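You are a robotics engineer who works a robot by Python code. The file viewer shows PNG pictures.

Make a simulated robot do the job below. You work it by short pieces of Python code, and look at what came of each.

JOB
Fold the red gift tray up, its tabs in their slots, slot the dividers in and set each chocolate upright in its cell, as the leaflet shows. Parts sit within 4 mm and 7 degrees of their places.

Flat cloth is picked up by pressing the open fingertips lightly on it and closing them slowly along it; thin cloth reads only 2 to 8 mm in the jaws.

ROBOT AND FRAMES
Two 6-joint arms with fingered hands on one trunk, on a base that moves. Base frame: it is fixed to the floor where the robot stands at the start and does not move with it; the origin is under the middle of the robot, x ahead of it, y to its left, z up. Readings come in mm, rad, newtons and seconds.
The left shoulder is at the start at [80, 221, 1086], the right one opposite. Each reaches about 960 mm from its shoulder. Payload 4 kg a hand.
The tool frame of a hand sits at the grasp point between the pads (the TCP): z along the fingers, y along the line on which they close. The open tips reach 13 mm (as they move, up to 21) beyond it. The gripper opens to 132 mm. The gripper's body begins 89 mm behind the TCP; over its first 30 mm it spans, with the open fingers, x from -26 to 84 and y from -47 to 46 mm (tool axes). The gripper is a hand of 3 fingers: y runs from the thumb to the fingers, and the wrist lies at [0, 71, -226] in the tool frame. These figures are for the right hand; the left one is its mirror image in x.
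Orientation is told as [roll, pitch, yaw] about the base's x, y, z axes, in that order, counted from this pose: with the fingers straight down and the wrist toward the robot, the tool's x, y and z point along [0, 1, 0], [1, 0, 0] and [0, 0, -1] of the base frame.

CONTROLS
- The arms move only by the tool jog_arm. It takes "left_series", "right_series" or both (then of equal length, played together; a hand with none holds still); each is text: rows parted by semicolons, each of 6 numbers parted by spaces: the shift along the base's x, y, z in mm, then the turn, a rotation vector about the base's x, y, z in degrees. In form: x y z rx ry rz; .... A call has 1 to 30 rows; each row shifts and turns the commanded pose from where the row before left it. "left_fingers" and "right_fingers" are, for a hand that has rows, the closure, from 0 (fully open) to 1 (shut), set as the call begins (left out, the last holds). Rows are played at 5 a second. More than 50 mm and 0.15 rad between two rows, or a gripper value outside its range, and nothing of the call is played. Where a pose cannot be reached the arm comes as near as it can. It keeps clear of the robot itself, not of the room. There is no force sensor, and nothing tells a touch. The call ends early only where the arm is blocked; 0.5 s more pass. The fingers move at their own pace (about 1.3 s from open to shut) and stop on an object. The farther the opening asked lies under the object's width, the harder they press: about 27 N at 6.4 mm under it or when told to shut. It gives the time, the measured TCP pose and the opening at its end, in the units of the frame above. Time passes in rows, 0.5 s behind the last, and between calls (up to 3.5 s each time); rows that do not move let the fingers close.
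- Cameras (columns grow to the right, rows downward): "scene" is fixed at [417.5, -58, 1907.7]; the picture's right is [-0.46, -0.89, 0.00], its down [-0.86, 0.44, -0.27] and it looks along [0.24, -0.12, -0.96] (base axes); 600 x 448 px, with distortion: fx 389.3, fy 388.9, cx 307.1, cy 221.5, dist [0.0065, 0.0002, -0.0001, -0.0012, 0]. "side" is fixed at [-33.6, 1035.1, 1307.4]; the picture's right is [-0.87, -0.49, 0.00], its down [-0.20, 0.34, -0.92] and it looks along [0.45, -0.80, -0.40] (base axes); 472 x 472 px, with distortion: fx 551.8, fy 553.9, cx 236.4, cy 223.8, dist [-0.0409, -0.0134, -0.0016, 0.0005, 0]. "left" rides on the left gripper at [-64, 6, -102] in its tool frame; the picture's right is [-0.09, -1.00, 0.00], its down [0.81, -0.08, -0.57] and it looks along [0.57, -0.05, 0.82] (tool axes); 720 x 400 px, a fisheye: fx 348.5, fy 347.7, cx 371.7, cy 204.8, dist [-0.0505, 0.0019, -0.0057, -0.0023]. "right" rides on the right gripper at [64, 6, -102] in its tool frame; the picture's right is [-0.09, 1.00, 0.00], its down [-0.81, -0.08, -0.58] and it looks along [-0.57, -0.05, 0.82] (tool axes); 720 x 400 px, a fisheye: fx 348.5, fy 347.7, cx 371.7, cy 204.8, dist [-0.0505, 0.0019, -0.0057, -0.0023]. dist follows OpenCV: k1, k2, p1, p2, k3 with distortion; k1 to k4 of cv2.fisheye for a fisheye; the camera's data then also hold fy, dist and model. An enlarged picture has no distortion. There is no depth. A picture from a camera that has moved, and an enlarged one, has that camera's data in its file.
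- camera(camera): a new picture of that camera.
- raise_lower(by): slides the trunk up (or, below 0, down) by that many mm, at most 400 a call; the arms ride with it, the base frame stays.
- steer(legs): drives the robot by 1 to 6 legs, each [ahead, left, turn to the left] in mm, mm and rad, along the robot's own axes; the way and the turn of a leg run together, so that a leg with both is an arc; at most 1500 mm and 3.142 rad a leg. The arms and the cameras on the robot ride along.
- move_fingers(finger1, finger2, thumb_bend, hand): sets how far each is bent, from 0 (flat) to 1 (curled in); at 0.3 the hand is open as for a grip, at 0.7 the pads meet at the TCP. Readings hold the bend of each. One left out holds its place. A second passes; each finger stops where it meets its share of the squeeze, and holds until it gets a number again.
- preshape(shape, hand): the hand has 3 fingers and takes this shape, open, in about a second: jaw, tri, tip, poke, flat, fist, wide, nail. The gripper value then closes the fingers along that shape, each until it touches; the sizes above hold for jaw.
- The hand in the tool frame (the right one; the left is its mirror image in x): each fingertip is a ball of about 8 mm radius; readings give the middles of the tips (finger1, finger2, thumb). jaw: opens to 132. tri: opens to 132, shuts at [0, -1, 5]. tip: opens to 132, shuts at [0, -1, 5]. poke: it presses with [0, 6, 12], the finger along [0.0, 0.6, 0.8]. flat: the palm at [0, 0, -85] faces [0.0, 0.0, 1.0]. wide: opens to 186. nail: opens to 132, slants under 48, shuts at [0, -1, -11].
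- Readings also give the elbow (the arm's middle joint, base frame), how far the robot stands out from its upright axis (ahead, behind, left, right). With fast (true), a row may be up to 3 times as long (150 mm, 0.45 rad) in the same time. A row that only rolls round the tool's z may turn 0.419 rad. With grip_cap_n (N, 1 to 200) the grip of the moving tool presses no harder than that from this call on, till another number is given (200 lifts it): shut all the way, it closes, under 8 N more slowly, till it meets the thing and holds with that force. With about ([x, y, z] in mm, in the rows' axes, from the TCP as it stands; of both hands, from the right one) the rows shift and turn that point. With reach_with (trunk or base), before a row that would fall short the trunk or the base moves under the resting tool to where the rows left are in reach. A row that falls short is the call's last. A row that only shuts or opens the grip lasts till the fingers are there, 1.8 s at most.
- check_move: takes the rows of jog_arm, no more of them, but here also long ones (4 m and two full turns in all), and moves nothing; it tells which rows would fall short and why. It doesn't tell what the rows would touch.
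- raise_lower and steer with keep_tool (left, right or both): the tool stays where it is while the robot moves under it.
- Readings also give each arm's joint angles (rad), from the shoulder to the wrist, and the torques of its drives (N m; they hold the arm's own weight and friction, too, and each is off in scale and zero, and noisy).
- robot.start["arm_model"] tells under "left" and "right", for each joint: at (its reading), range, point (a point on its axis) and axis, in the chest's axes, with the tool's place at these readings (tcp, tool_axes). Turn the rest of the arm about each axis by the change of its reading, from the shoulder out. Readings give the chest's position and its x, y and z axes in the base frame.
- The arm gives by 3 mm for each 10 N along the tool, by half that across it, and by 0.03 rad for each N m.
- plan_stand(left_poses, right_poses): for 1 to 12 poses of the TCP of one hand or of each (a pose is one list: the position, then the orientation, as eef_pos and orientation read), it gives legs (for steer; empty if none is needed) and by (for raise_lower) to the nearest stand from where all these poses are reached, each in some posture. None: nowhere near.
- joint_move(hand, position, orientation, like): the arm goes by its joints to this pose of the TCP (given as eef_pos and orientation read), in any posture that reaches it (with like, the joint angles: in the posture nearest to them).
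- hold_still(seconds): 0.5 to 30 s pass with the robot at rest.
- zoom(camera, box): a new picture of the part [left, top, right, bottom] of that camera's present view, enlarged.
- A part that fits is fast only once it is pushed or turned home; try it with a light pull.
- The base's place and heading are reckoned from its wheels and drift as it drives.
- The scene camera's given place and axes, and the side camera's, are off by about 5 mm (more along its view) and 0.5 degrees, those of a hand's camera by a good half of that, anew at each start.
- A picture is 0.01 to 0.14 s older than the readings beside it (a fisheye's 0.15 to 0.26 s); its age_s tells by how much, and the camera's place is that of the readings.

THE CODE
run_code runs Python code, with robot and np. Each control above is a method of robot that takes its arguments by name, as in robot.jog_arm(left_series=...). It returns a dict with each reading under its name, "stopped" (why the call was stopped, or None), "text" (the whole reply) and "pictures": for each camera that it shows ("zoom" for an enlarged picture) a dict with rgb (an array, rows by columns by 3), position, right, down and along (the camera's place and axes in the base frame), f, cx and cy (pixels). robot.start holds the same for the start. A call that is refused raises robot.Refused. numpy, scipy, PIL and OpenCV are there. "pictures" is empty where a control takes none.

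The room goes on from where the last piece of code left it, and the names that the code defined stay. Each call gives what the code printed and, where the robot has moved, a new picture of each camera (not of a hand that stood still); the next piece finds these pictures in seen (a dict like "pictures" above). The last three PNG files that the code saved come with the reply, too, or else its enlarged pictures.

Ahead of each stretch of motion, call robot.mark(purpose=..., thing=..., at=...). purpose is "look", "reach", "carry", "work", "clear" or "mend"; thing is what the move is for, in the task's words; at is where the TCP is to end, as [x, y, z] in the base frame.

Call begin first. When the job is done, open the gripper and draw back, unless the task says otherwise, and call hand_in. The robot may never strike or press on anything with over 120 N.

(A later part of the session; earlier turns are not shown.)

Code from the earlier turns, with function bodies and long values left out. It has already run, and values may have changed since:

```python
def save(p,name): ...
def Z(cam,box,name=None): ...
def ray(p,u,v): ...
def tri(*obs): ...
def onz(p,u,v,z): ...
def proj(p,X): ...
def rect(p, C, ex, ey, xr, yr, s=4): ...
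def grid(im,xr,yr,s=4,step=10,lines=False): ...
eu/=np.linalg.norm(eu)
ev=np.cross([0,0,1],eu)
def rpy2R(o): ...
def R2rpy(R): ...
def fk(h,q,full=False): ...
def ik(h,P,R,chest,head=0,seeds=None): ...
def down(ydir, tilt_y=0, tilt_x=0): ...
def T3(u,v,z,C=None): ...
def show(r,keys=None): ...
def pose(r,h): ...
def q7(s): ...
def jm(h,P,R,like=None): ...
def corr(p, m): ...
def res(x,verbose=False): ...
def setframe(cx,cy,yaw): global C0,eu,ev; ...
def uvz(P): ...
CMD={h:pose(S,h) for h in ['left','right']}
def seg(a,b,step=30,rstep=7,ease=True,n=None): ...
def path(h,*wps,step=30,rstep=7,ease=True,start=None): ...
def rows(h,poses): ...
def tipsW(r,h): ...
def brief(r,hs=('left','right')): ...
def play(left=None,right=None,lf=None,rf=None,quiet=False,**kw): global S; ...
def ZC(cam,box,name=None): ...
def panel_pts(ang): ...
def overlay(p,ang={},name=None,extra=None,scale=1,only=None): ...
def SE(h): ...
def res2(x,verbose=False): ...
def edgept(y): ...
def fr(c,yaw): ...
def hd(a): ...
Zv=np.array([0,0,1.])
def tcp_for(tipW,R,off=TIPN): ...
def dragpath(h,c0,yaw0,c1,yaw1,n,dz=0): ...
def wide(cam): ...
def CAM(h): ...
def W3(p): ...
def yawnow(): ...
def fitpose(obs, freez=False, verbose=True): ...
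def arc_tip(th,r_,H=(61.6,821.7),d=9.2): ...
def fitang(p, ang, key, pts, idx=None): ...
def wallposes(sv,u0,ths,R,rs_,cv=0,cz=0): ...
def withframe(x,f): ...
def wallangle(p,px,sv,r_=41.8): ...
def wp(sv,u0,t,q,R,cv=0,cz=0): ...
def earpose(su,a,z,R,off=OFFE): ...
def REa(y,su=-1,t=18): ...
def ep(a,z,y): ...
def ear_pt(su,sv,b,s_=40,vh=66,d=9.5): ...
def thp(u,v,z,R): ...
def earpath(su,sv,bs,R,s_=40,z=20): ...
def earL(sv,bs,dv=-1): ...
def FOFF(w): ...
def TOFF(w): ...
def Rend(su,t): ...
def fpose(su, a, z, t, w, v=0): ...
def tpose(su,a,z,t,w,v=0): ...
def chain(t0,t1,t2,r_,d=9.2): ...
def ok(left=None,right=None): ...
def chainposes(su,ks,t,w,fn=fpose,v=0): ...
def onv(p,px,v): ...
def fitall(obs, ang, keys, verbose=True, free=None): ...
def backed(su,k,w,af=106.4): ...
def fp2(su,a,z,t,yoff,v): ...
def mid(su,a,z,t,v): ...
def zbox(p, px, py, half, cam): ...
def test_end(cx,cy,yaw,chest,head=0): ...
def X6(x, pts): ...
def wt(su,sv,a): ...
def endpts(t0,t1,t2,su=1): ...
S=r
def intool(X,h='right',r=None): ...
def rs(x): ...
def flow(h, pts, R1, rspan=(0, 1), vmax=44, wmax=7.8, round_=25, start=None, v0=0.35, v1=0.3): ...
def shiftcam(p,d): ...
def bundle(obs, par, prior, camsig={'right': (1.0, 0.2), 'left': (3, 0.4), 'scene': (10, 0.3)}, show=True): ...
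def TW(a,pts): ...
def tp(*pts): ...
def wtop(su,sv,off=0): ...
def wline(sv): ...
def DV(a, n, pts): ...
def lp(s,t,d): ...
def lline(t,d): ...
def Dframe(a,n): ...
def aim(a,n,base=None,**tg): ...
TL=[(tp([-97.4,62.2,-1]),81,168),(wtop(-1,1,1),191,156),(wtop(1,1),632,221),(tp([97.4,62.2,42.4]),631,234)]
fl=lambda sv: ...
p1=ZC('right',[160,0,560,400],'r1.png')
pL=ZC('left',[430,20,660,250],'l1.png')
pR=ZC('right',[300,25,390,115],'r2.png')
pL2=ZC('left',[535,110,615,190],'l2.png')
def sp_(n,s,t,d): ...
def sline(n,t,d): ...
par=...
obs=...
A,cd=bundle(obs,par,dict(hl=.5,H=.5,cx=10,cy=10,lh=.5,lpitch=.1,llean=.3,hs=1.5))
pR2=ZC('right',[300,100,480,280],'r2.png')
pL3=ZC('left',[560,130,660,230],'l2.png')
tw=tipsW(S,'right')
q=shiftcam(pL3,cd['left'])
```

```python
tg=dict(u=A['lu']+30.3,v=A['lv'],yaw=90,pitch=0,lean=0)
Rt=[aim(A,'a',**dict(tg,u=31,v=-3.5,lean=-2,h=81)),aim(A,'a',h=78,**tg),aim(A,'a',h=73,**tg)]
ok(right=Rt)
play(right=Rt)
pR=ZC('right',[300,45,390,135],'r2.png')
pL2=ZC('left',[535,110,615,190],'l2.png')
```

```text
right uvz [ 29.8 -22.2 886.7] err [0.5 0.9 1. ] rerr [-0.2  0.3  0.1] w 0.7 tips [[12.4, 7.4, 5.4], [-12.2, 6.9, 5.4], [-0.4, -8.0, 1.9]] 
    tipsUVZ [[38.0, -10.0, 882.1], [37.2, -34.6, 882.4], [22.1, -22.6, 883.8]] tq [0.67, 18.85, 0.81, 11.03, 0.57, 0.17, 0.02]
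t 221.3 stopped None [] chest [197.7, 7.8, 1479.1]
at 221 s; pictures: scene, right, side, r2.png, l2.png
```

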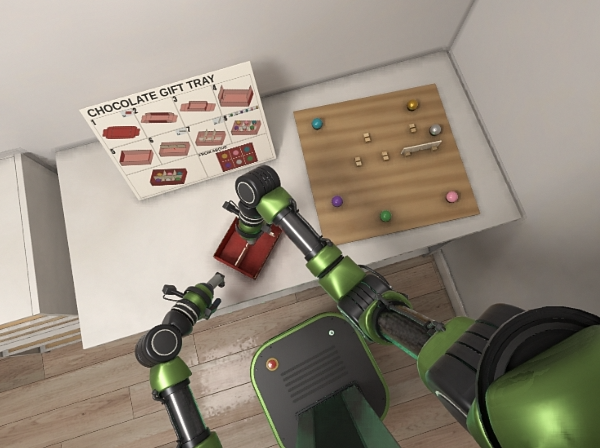

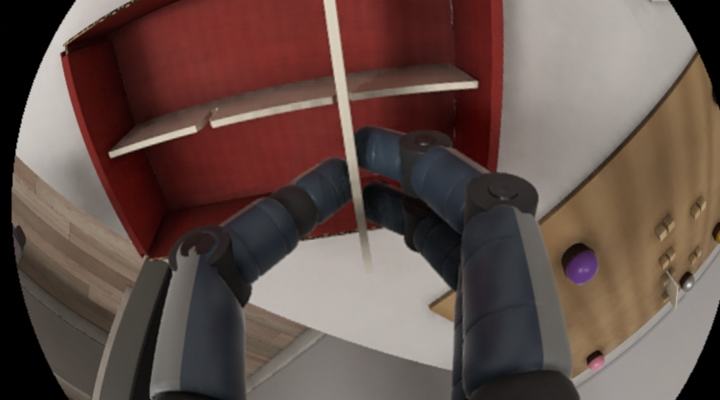

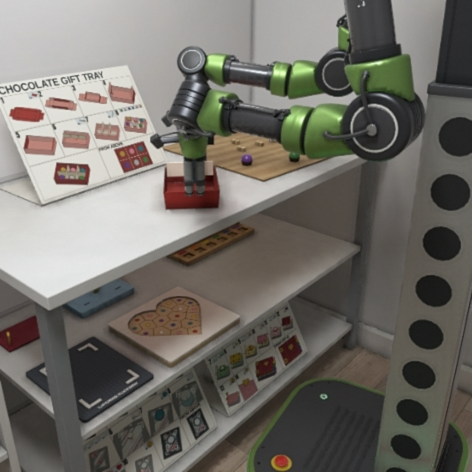

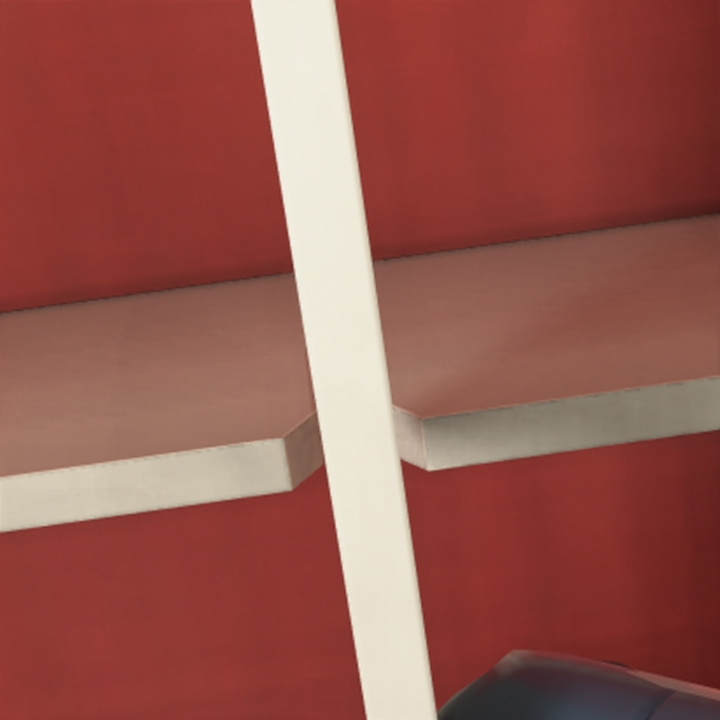

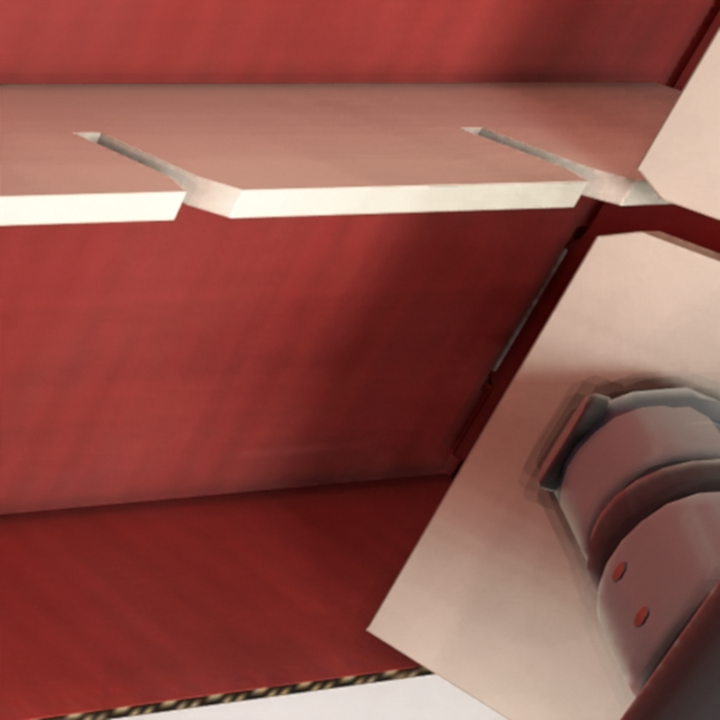

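```python
Pr,Rr=CMD['right']
Rt=[(Pr+0.3*ev-dz*Zv,Rr) for dz in (3,6,10,15,20,25,29)]
ok(right=Rt)
robot.mark(purpose='work',thing='first short divider into the long divider',at=[float(x) for x in Rt[-1][0]])
play(right=Rt)
p1=ZC('right',[200,0,520,320],'r1.png')
pL=ZC('left',[430,20,660,250],'l1.png')
```

```text
right uvz [ 28.  -21.9 856.6] err [-1.4  1.  -0.1] rerr [-0.2  0.3  0.1] w 0.7 tips [[12.4, 7.4, 5.4], [-12.2, 6.9, 5.4], [-0.4, -8.0, 1.9]] 
    tipsUVZ [[36.1, -9.6, 852.0], [35.4, -34.2, 852.3], [20.3, -22.3, 853.7]] tq [0.6, 18.68, 0.97, 10.77, 0.56, 0.14, 0.06]
t 223.1 stopped None [] chest [197.7, 7.9, 1479.1]
at 223 s; pictures: scene, right, side, r1.png, l1.png
```

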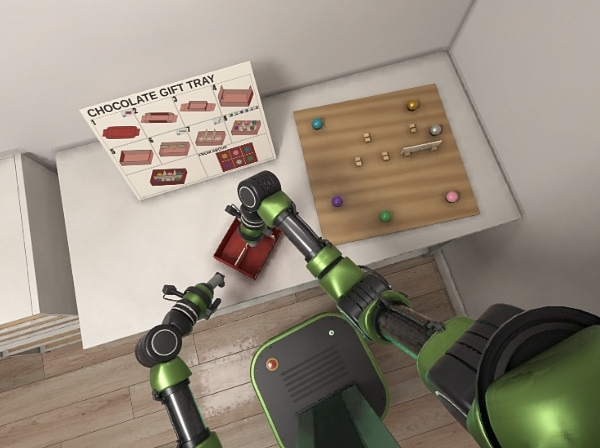

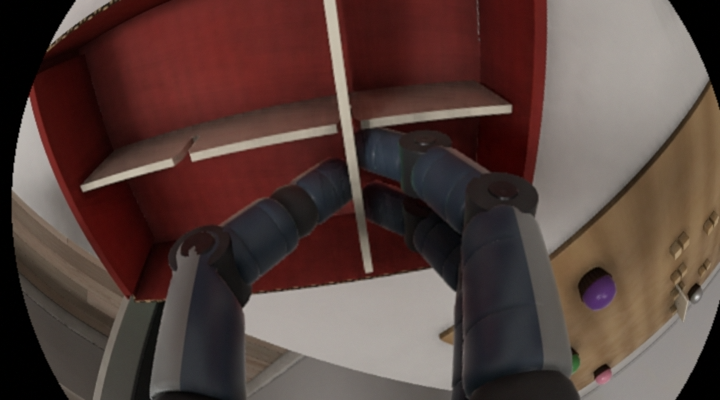

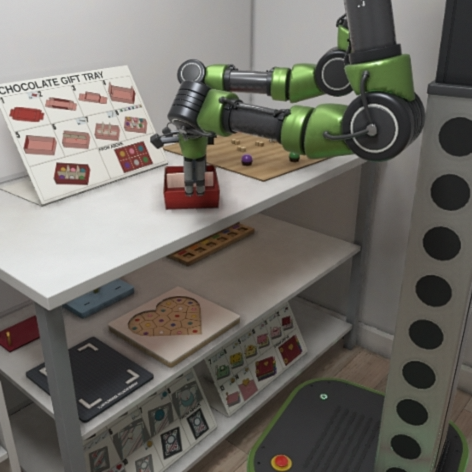

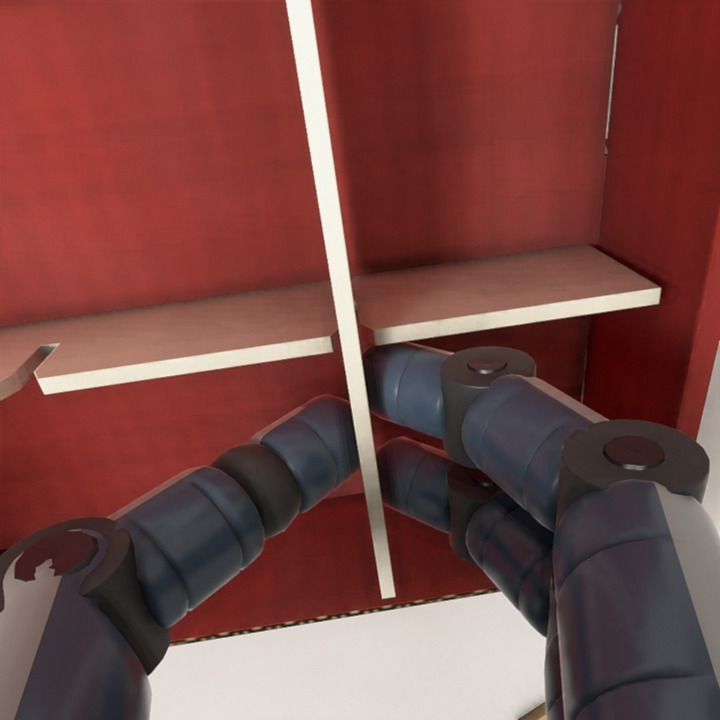

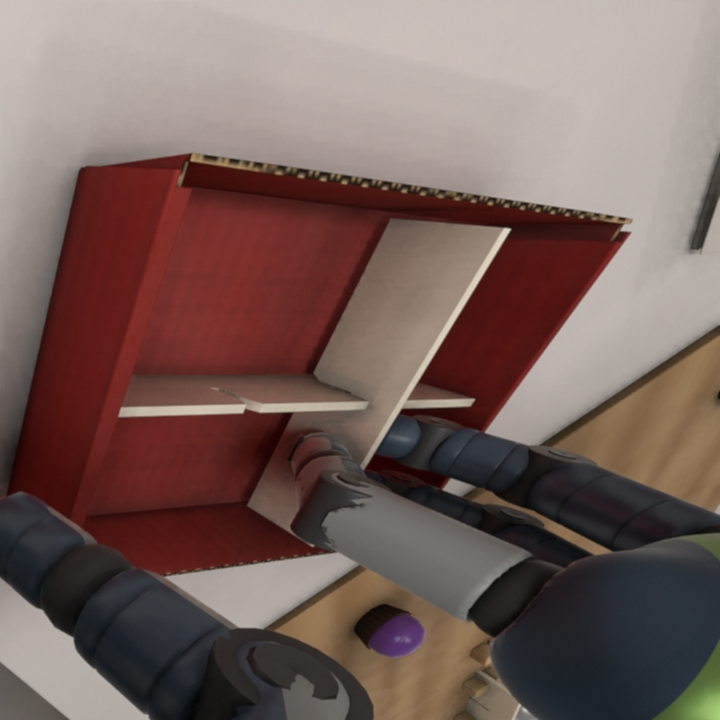

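```python
Pr,Rr=CMD['right']
Rt=[(Pr-dz*Zv,Rr) for dz in (3.5,6.5,9,10.5)]
play(right=Rt)
p1=ZC('right',[270,60,450,240],'r1.png')
pL=ZC('left',[430,20,660,250],'l1.png')
```

```text
right uvz [ 28.8 -22.8 849. ] err [-0.6  0.   2.8] rerr [-0.2  0.2  0.2] w 0.7 tips [[12.4, 7.4, 5.4], [-12.2, 6.9, 5.4], [-0.4, -8.0, 1.9]] 
    tipsUVZ [[36.9, -10.6, 844.4], [36.2, -35.2, 844.6], [21.1, -23.2, 846.1]] tq [1.1, 16.13, 1.16, 8.44, 0.33, 0.32, -0.05]
t 224.0 stopped None [] chest [197.2, 7.9, 1479.2]
at 224 s; pictures: scene, right, side, r1.png, l1.png
```

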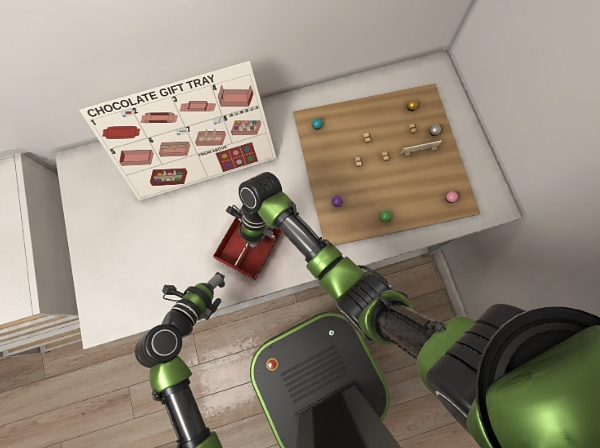

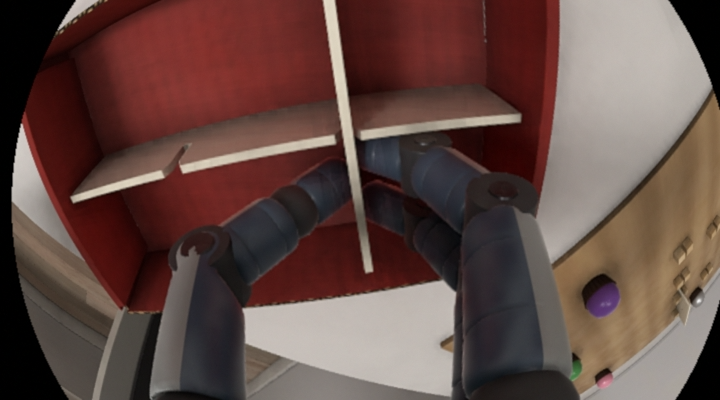

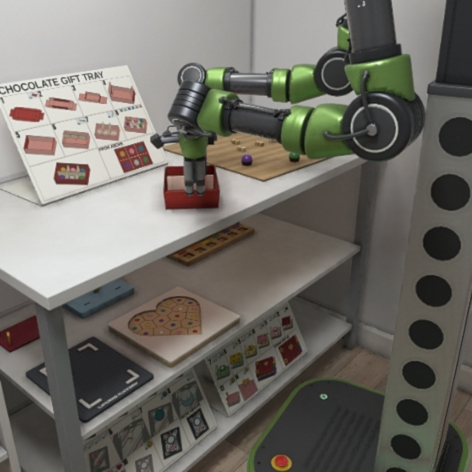

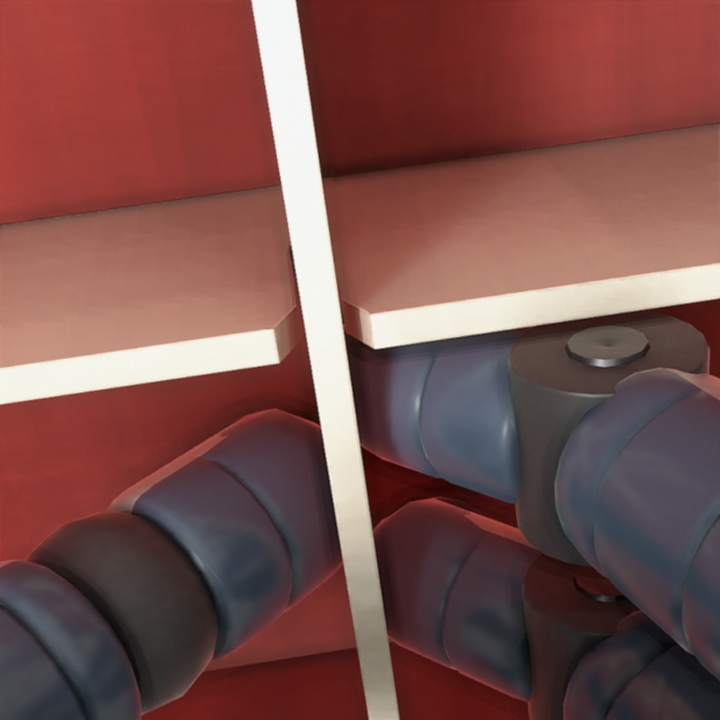

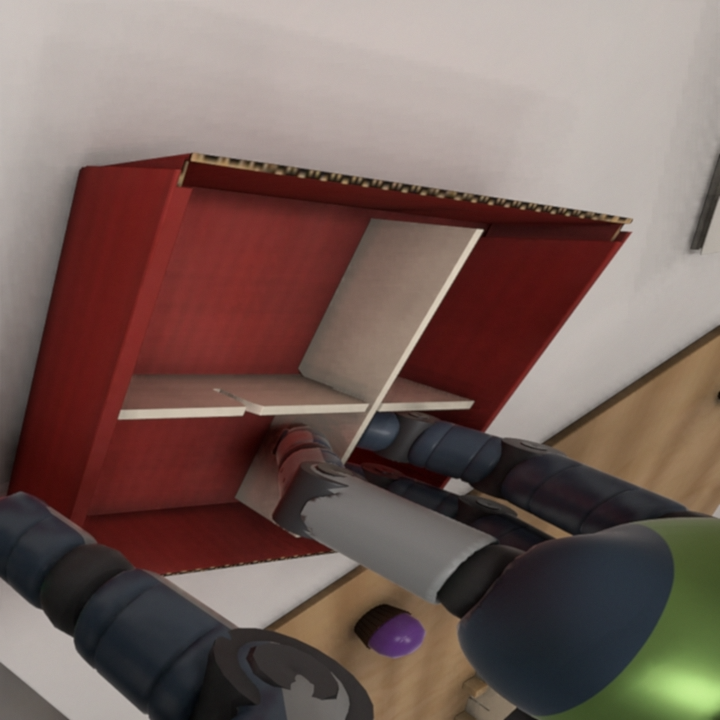

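```python
def settle(): robot.camera(camera='scene'); robot.camera(camera='scene')
Pr,Rr=CMD['right']
robot.mark(purpose='clear',thing='first short divider',at=[float(x) for x in Pr+60*Zv])
play(right=[(Pr+1.5*Zv,Rr)],rf=1-18/185,quiet=True)
Pr,Rr=CMD['right']
ex=hd(-105.6); Pa=np.array([717,-590,905.])-30*ex; Rd=down(-hd(-15.6))
up=[(Pr-3*ev+4*Zv,Rr),(Pr-5*ev+18*Zv,Rr),(Pr-5*ev+38*Zv,Rr)]
Rt=up+flow('right',[Pr-5*ev+68*Zv,Pa+[-2,25,10],Pa],Rd,(0.02,0.97),start=up[-1],v0=0.6,round_=20)
print(len(Rt)); ok(right=Rt)
robot.mark(purpose='reach',thing='second short divider',at=[float(x) for x in Pa-50*Zv])
play(right=Rt)
settle()
p1=ZC('right',[160,0,560,400],'r1.png')
pL=ZC('left',[430,20,660,250],'l1.png')
pS=Z('scene',[205,190,300,285],'s1.png')
```

```text
24
right uvz [ 452.8 -286.4  906.5] err [1.3 1.1 1.5] rerr [0.1 0.2 0.2] w 17.2 tips [[11.8, 17.7, 5.0], [-12.3, 17.7, 3.4], [0.0, -17.9, 3.6]] 
    tipsUVZ [[446.5, -306.7, 901.5], [431.3, -288.1, 903.2], [466.6, -275.1, 902.8]] tq [0.39, 22.45, 1.07, 12.68, 0.23, 0.61, 0.12]
t 230.9 stopped None [] chest [197.4, 6.9, 1479.9]
at 231 s; pictures: scene, right, side, r1.png, l1.png, s1.png
```

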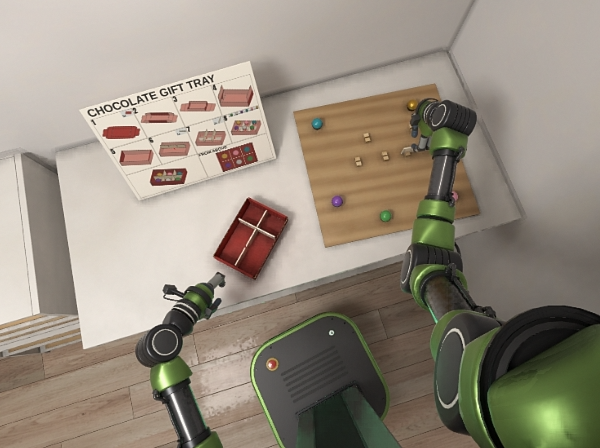

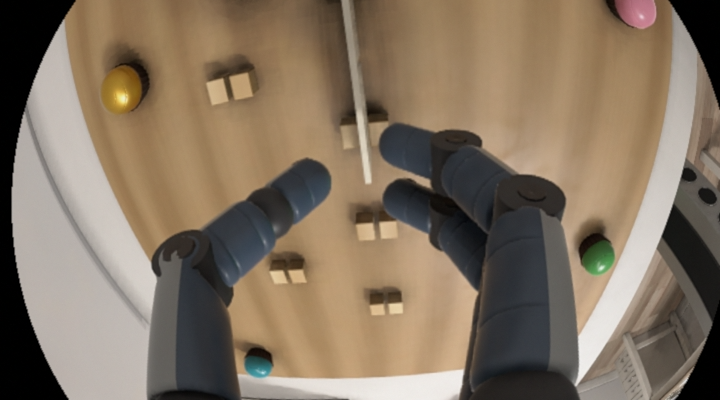

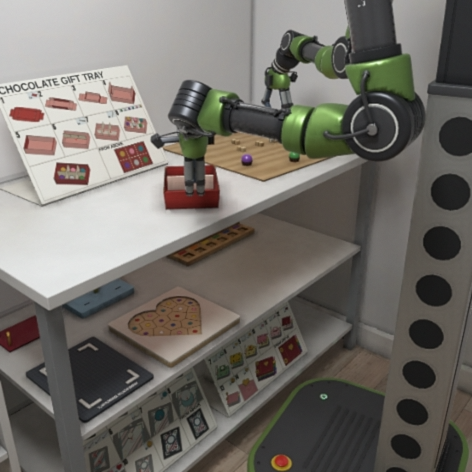

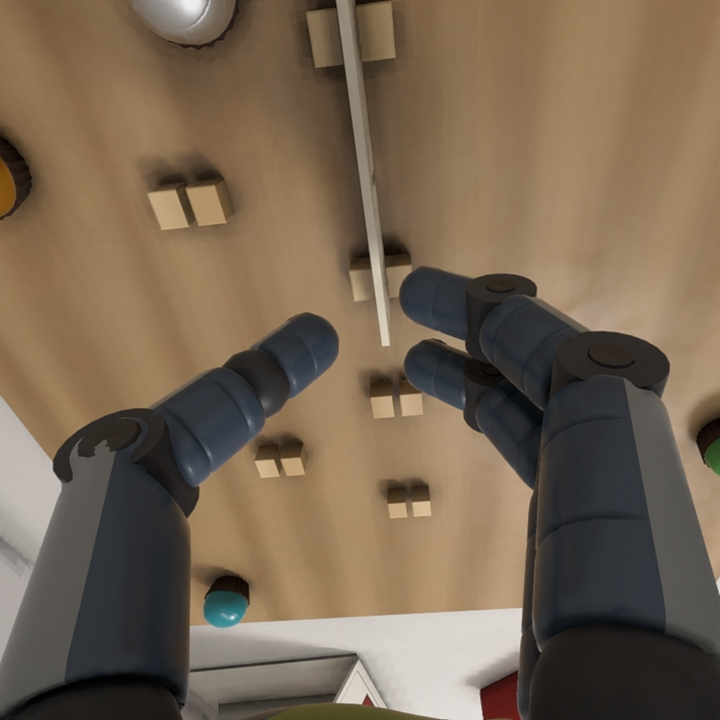

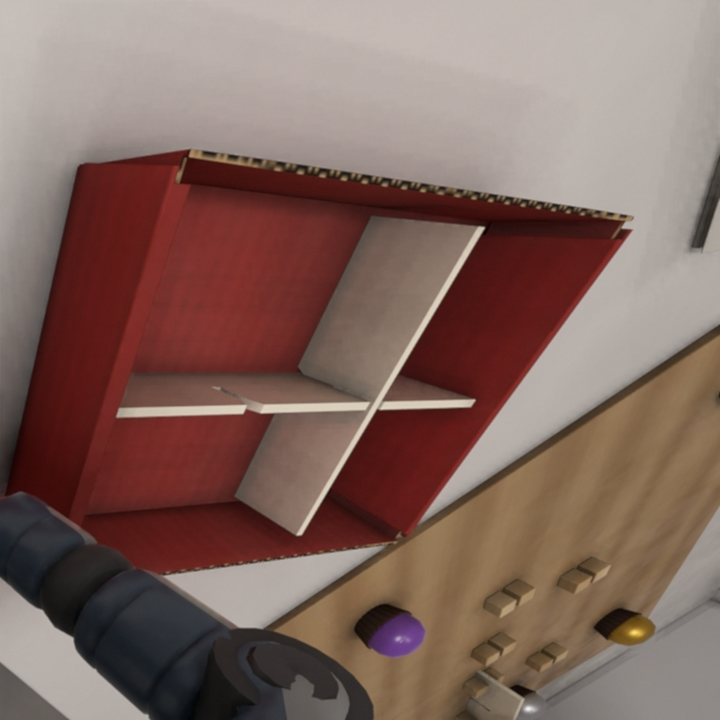

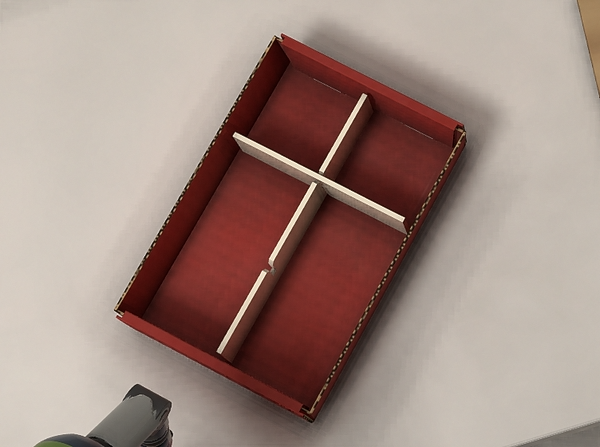

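```python
e1=onz(p1,385.5,345,862); e2=onz(p1,344,0,862); dd=e2-e1; hdg=np.degrees(np.arctan2(dd[1],dd[0]))+90
print(e1,e2,hdg,intool([e1,e2]).round(1))
VIEW1={'gold':ZC('right',[85,55,165,135],'g1.png'),'green':ZC('right',[560,215,640,295],'g2.png'),'teal':ZC('right',[228,335,288,395],'g3.png')}
Pm=pose(robot.camera(camera='right'),'right')[0] if 'right_eef_pos' in robot.camera(camera='right') else pose(S,'right')[0]
ex=hd(hdg-90); cA=e1+58.2*ex
Pg=cA-30*ex+(CMD['right'][0]-Pm); Pg[2]=855.3
Rd=down(-hd(hdg))
print(Pg,Pm,CMD['right'][0])
```

```text
[ 731.78 -536.21  862.  ] [ 703.72 -637.48  862.  ] -15.487803204907792 [[-25.7   1.7  44.5]
 [ 79.4   1.8  44.4]]
[ 722.61 -563.    855.3 ] [ 726.7 -561.5  906.5] [ 725.07 -561.11  905.  ]
at 231 s; pictures: g1.png, g2.png, g3.png
```

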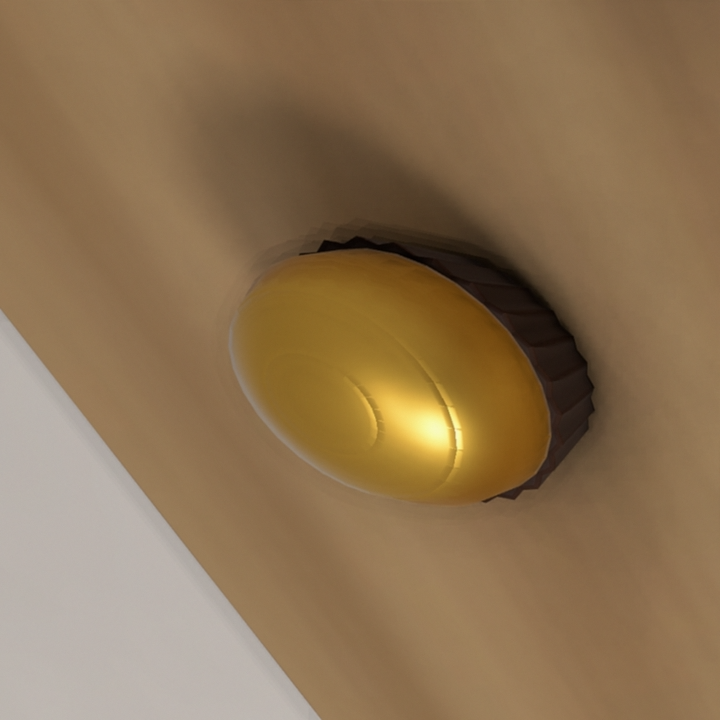

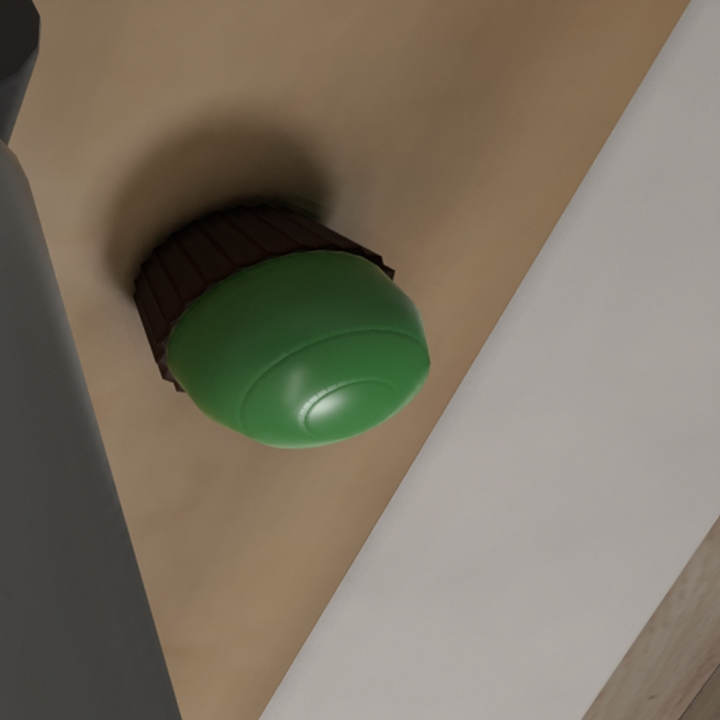

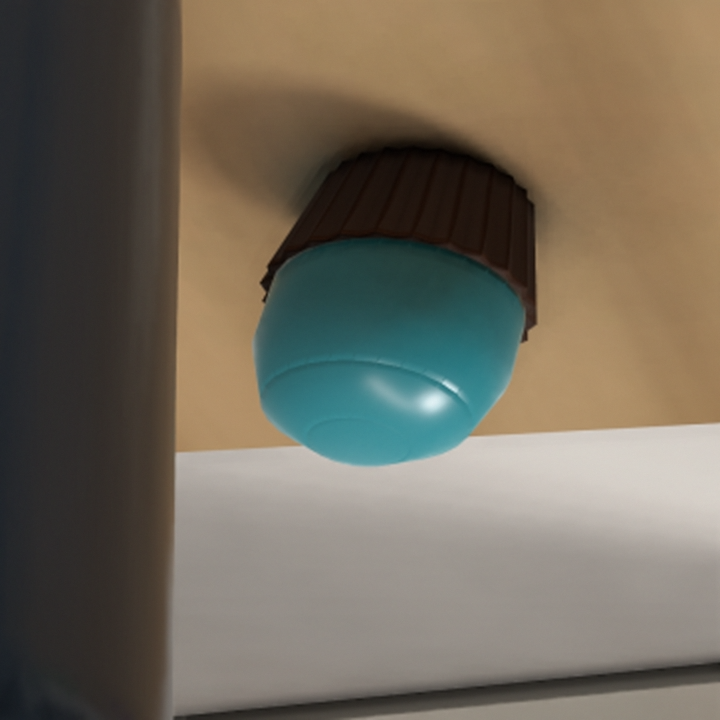

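```python
Rt=seg(CMD['right'],(Pg,Rd),n=4); ok(right=Rt)
play(right=Rt,quiet=True)
settle()
p0=ZC('right',[160,0,560,400],'r0.png')
robot.mark(purpose='carry',thing='second short divider',at=[float(x) for x in T3(-30.3,-30,849)])
play(right=[CMD['right']]*3,rf=1.0,grip_cap_n=14,quiet=True)
Pr,Rr=CMD['right']
up=[(Pr+z*Zv,Rr) for z in (6,18,36)]
Rp=down(eu,-6); Pt=T3(-31,-31,892)
Rt=up+flow('right',[Pr+62*Zv,Pt+[3,-25,24],Pt],Rp,(0.03,0.95),start=up[-1],v0=0.6,round_=20)
print(len(Rt)); ok(right=Rt); ok(right=Rt+[(Pt-45*Zv,Rp)])
play(right=Rt)
settle()
p1=ZC('right',[160,0,560,400],'r1.png')
pL=ZC('left',[430,20,660,250],'l1.png')
```

```text
25
right uvz [-32.2 -30.3 891.2] err [-1.2  0.7 -0.8] rerr [-0.3 -0.  -0.2] w 0.0 tips [[11.7, 8.1, 5.2], [-11.7, 7.1, 4.6], [-0.2, -7.9, 3.8]] 
    tipsUVZ [[-23.5, -18.6, 886.9], [-24.7, -42.0, 887.4], [-39.6, -30.4, 886.6]] tq [0.89, 15.8, 1.06, 11.61, 0.69, 0.19, 0.04]
t 239.3 stopped None [] chest [197.8, 8.4, 1480.1]
at 239 s; pictures: scene, right, side, r0.png, r1.png, l1.png
```

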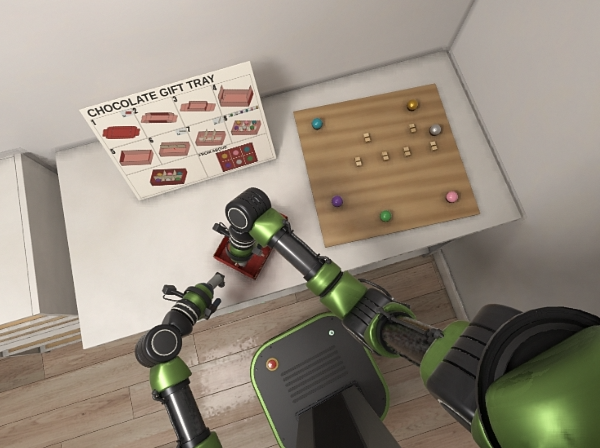

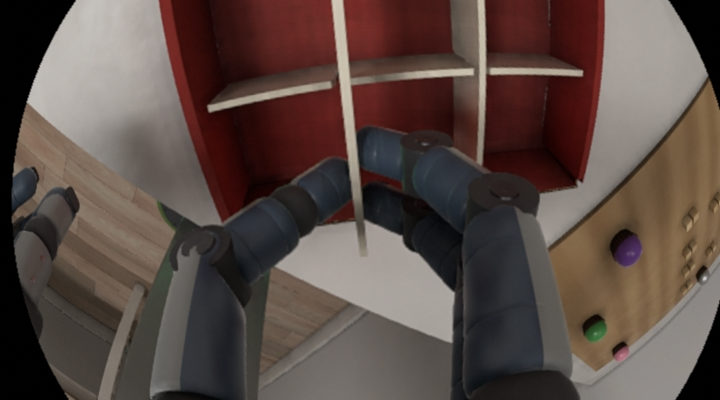

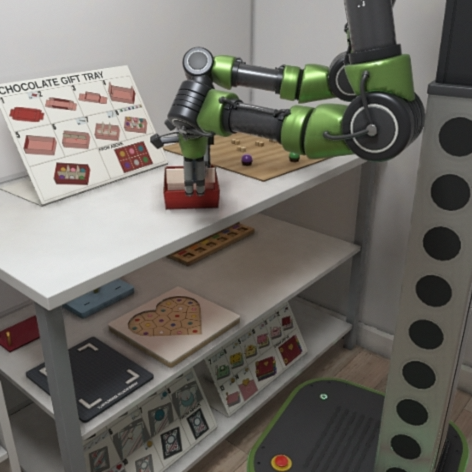

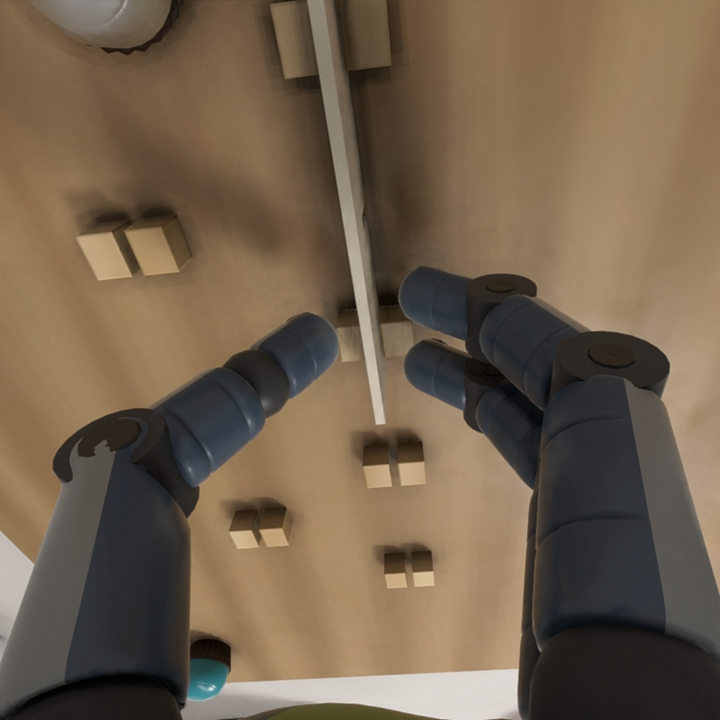

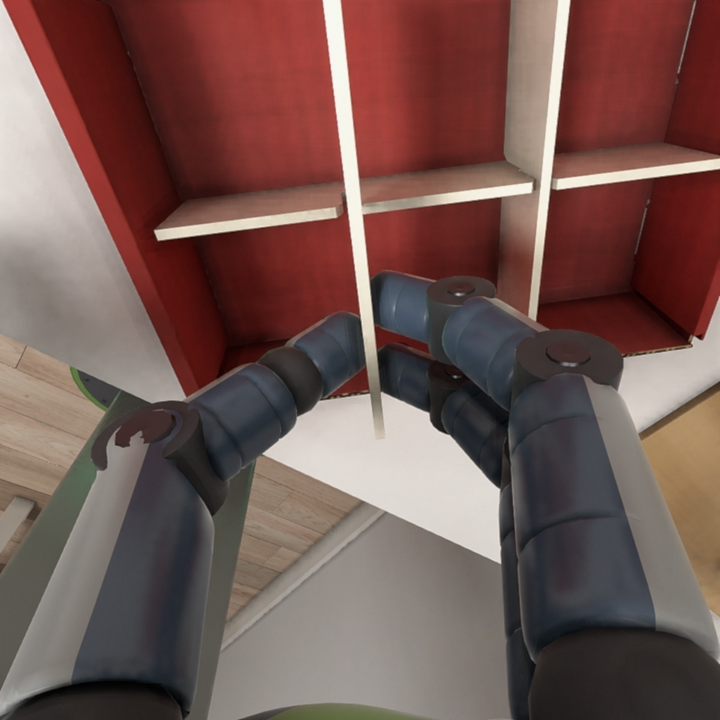

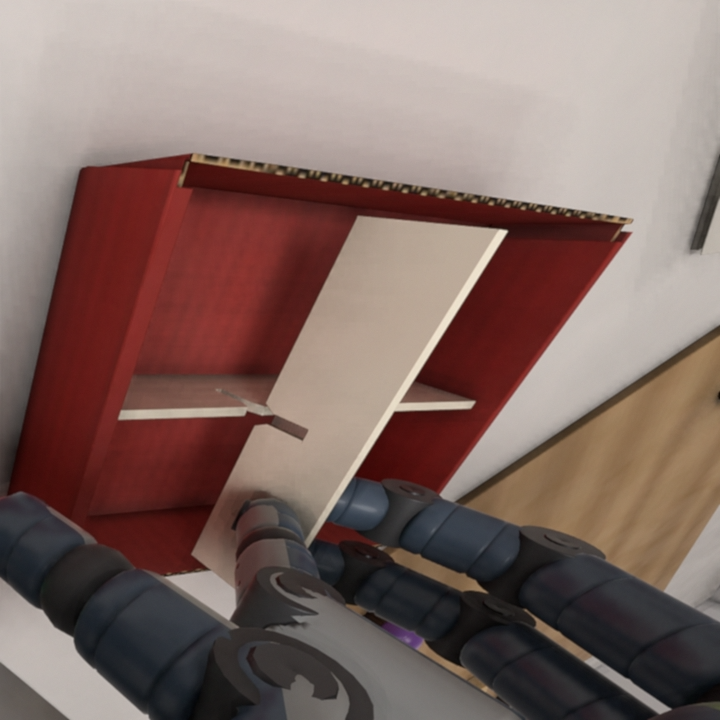

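```python
pR=ZC('right',[300,30,390,120],'r2.png')
pL2=ZC('left',[500,95,580,175],'l2.png')
```

```text
at 239 s; pictures: r2.png, l2.png
```

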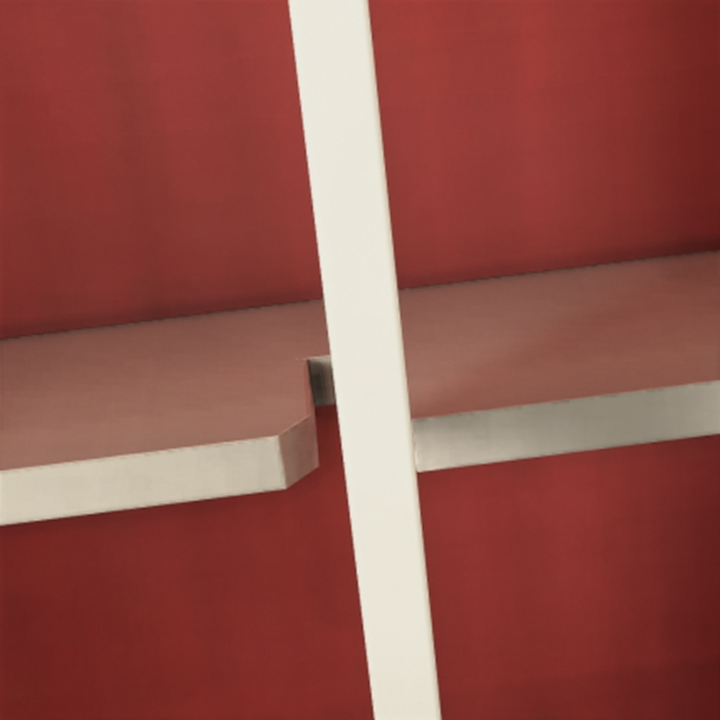

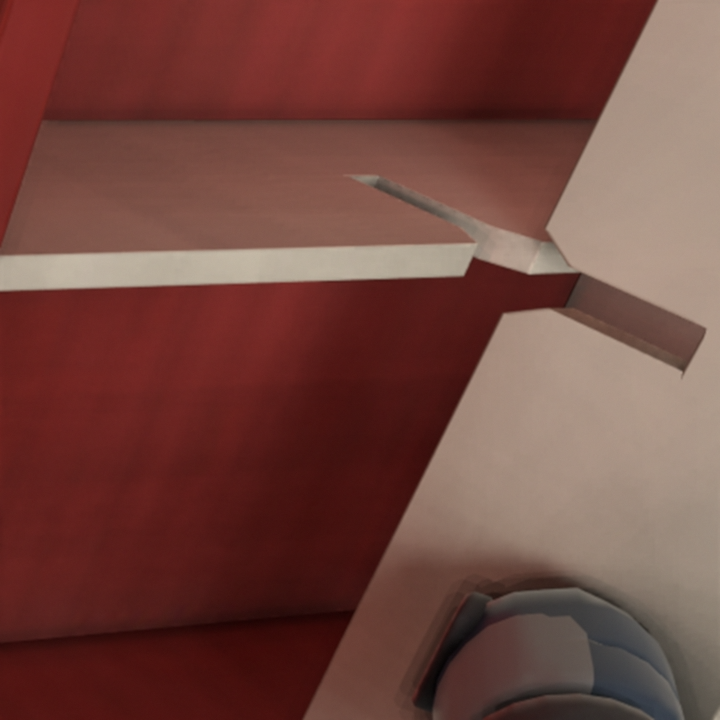

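```python
par=dict(cx=698.8,cy=-26.5,yaw=35.3,F=84.5,N=84.5,lu=0,lv=0,lh=35.3,lyaw=0,lpitch=0,llean=0,hl=88.3,H=35.3,hs=58.2,bu=-30,bv=0,bh=76,byaw=90,bpitch=0,blean=0)
obs=[('left',pL,TL+[(sp_('b',1,1.5,1),357,216),(sp_('b',1,1.5,0),498,229),(sp_('b',1,-1.5,0),508,231),(sp_('b',-1,1.5,1),192,553),(sline('b',1.5,0),308,542),(lp(1,0,0),472,404),(lline(0,0),122,415)]),
     ('left',pL2,[(lp(-34.3,1.5,0),475,242),(lp(-34.3,-1.5,0),464,276),(lp(-26.3,1.5,0),541,240),(lp(-26.3,-1.5,0),528,273),(lp(-30.3,1.5,.51),361,175),(lline(1.5,1),45,121),(lline(1.5,1),590,121),(lline(0,0),0,273),
          (sp_('b',4,1.5,1),546,228),(sp_('b',-4,1.5,1),503,313),(sp_('b',0,1.5,.49),694,353),(sline('b',1.5,1),657,0),(sline('b',1.5,1),302,719),(fl(-1),0,643),(fl(-1),350,611)]),
     ('right',pR,[(lp(-34.3,1.5,0),278,436),(lp(-34.3,-1.5,0),286,488),(lp(-26.3,-1.5,0),421,471),(lline(0,0),0,496),(lline(0,0),719,406),(lline(1.5,1),0,339),(lline(1.5,1),719,252),(lp(-32.1,1.5,.51),307,359),(sline('b',0,0),329,0),(sline('b',0,0),407,719),(sline('b',0,1),329,0),(sline('b',0,1),407,719)]),
     ('right',p1,[(lp(-1,0,0),157,235),(lp(-1,1.5,1),185,200),(lp(26.3,0,0),532,187),(lp(34.3,0,0),555,184),(lp(1,1.5,1),664,142),(sp_('b',-1,0,0),380,438),(sline('b',0,0),332,0),(wtop(1,-1),691,346),(tp([90.5,-60.6,0]),634,292),(tp([-90.5,-60.6,0]),224,347),(tp([-97.4,30,42.9],[-97.4,-30,42.9]),0,10),(tp([-97.4,30,42.9],[-97.4,-30,42.9]),186,394),(tp([89.8,22.5,0]),678,74),(tp([89.8,-22.5,0]),648,200)])]
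A,cd=bundle(obs,par,dict(hl=.5,H=.5,cx=10,cy=10,lh=.5,lpitch=.1,llean=.3,hs=.5))
print('short slot mouth',uvz(DV(A,'b',[[0,0,35]])[0]).round(1),'long notch',uvz(DV(A,'l',[[-30.3,0,0]])[0]).round(1))
print(intool(DV(A,'b',[[0,0,0],[-A['hs'],0,0],[A['hs'],0,0],[0,0,35]])).round(1))
```

```text
{'cx': '696.5±1.1', 'cy': '-24.6±1.1', 'yaw': '35.4±0.2', 'F': '85.1±0.5', 'N': '84.3±1.1', 'lu': '0.5±0.3', 'lv': '0.2±0.3', 'lh': '35.5±0.3', 'lyaw': '-0.3±0.1', 'lpitch': '0.0±0.1', 'llean': '0.2±0.2', 'hl': '88.7±0.3', 'H': '35.9±0.3', 'hs': '58.0±0.3', 'bu': '-28.4±0.4', 'bv': '0.4±0.4', 'bh': '74.2±0.4', 'byaw': '88.2±0.3', 'bpitch': '-0.4±0.3', 'blean': '0.3±0.4'}
left [-3.2  2.3 -0.2 -0.1  0.1  0.2] res mm [-0.3  0.2  0.3 -0.3 -1.4  0.1  1.8 -0.8  0.4  0.1  0.2  0.2 -0.6 -0.  -0.3  0.5  1.3  0.   0.5  0.2]
left [-3.2  2.3 -0.2 -0.1  0.1  0.2] res mm [ 0.1  0.1 -0.3 -0.1  0.1  0.2 -0.2  0.   0.2  0.2 -0.   0.1  0.1 -0.1  0.   0.   0.1  0.1 -0.4 -0.1 -0.2 -0.2  0.1]
right [ 0.3 -0.3  0.4  0.1  0.2 -0.1] res mm [-0.  -0.1  0.  -0.1 -0.1 -0.1 -0.1  0.  -0.   0.2  0.2 -0.1 -0.  -0.1  0.2  0. ]
right [ 0.3 -0.3  0.4  0.1  0.2 -0.1] res mm [-0.8  0.   0.4  0.1  0.2  0.1  1.1  0.  -1.8 -0.4  0.2  0.2  0.   0.6  0.3 -2.8 -0.1  3.8  0.1  0.3 -1.   0.1 -0.6 -0.4  3. ]
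short slot mouth [-31.1  -0.8 861.9] long notch [-32.7  -0.5 858.2]
[[ 29.8   1.4  -5.6]
 [-28.3   0.   -6.1]
 [ 87.8   2.8  -5.1]
 [ 29.6  -2.2  29.2]]
at 239 s; pictures: none, as the robot has not moved
```

```python
tg=dict(u=A['lu']-30.3,v=A['lv']+0.15,yaw=89.8,pitch=0,lean=0)
Rt=[aim(A,'b',h=hh,**tg) for hh in (74,72.5,69,65,59,52,45,40,36.5,34.5)]
ok(right=Rt)
robot.mark(purpose='work',thing='second short divider into the long divider',at=[float(x) for x in Rt[-1][0]])
play(right=Rt)
settle()
p1=ZC('right',[200,0,520,320],'r1.png')
pL=ZC('left',[430,20,660,250],'l1.png')
```

```text
right uvz [-31.6 -30.2 853. ] err [-0.   0.8  0.9] rerr [-0.3 -0.   0. ] w 0.0 tips [[11.7, 8.1, 5.2], [-12.2, 6.0, 5.6], [-0.3, -8.0, 3.9]] 
    tipsUVZ [[-23.3, -18.3, 848.7], [-24.7, -42.2, 848.0], [-39.1, -30.7, 848.3]] tq [0.32, 16.69, 1.13, 11.56, 0.58, 0.07, 0.1]
t 242.2 stopped None [] chest [197.7, 8.4, 1480.1]
at 242 s; pictures: scene, right, side, r1.png, l1.png
```

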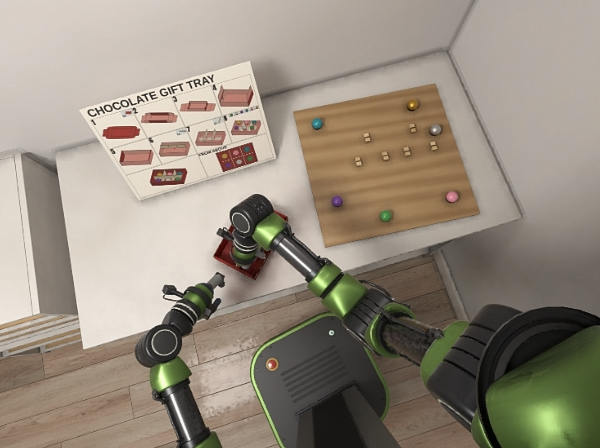

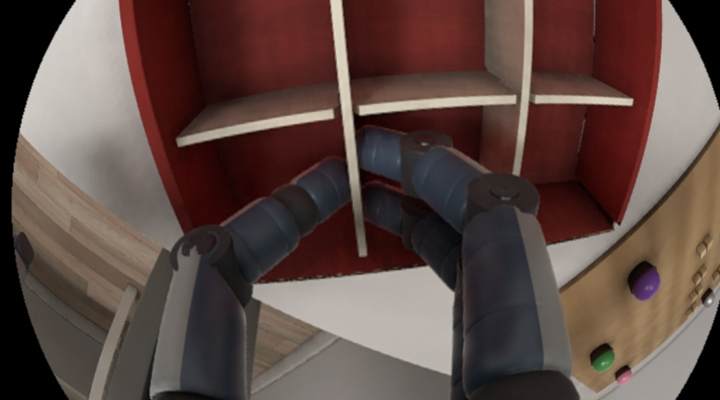

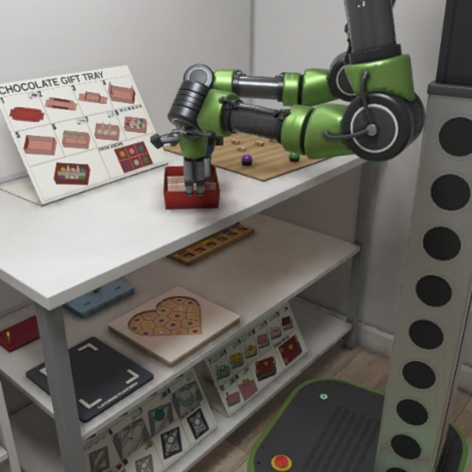

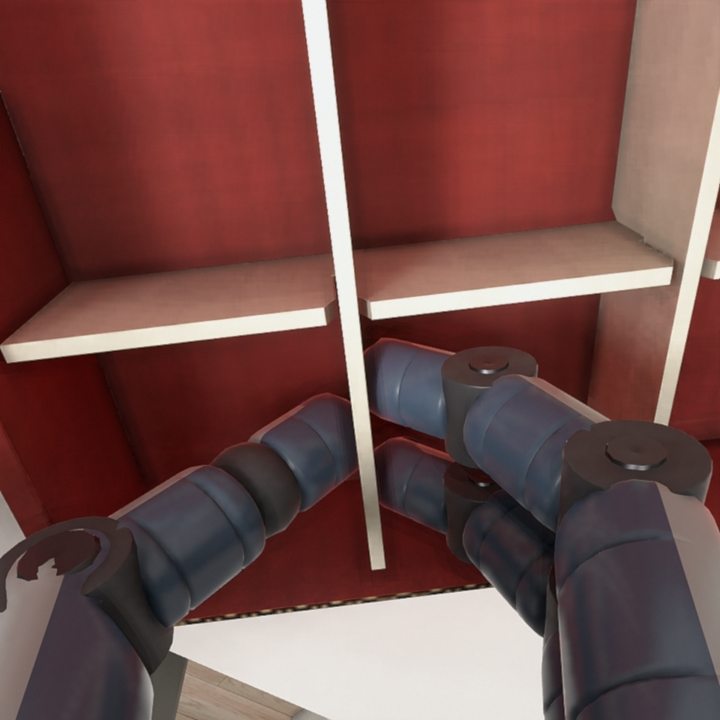

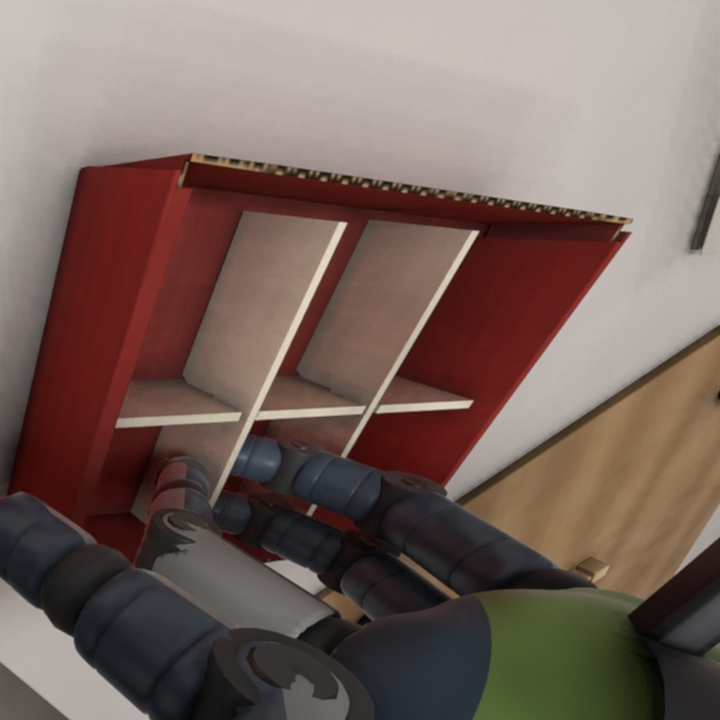

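```python
par=dict(cx=698.8,cy=-26.5,yaw=35.3,F=84.5,N=84.5,lu=0,lv=0,lh=35.5,lyaw=0,lpitch=0,llean=0,hl=88.5,H=35.6,hs=58.1,bu=-30,bv=0,bh=36,byaw=90,bpitch=0,blean=0)
obs=[('left',pL,TL+[(sp_('b',1,1.5,1),244,211),(sp_('b',1,0,0),342,222),(sline('b',0,0),214,503),(lp(1,0,0),470,404),(lline(0,0),118,424),(lp(-34.3,0,0),240,417),(lp(26.3,0,0),363,410),(lline(1.5,1),135,381)]),
     ('right',p1,[(lp(-1,0,0),4,354),(lp(-1,1.5,1),73,282),(lp(-34.3,0,0),325,316),(lp(-26.3,0,0),372,310),(lp(26.3,0,0),671,276),(lline(1.5,1),600,224),(sp_('b',-1,0,0),378,569),(sline('b',0,0),314,0),(sline('b',0,1),314,0),(wline(-1),180,622),(wline(-1),480,587),(tp([-89.8,30,0],[-89.8,-30,0]),0,92),(tp([-89.8,30,0],[-89.8,-30,0]),148,484)])]
A,cd=bundle(obs,par,dict(hl=.3,H=.3,cx=10,cy=10,lh=.3,lpitch=.1,llean=.3,hs=.3,N=1))
```

```text
{'cx': '697.1±1.1', 'cy': '-23.6±1.1', 'yaw': '35.2±0.2', 'F': '84.7±0.5', 'N': '84.6±0.8', 'lu': '-1.1±0.4', 'lv': '-1.0±0.4', 'lh': '35.6±0.3', 'lyaw': '0.9±0.2', 'lpitch': '-0.0±0.1', 'llean': '0.1±0.3', 'hl': '88.5±0.3', 'H': '35.6±0.3', 'hs': '58.0±0.3', 'bu': '-31.3±0.4', 'bv': '-1.3±0.5', 'bh': '37.2±0.5', 'byaw': '90.1±0.3', 'bpitch': '-0.6±0.5', 'blean': '0.3±0.6'}
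left [-1.7  3.7  0.5 -0.   0.2 -0.1] res mm [-0.2  0.6  0.3 -0.3 -1.3  0.1  1.6 -0.2 -0.2  0.2  0.2 -0.2  0.3  0.   0.1  0.1 -0.2 -0.  -0.   0.1 -0. ]
right [ 0.2 -0.4  0.5  0.   0.1  0. ] res mm [ 0.1 -0.1 -0.1  0.1  0.1  0.  -0.   0.1 -0.   0.   0.3  0.1  0.1  0.1 -0.  -0.2  0.2  0.2 -0.4]
at 242 s; pictures: none, as the robot has not moved
```

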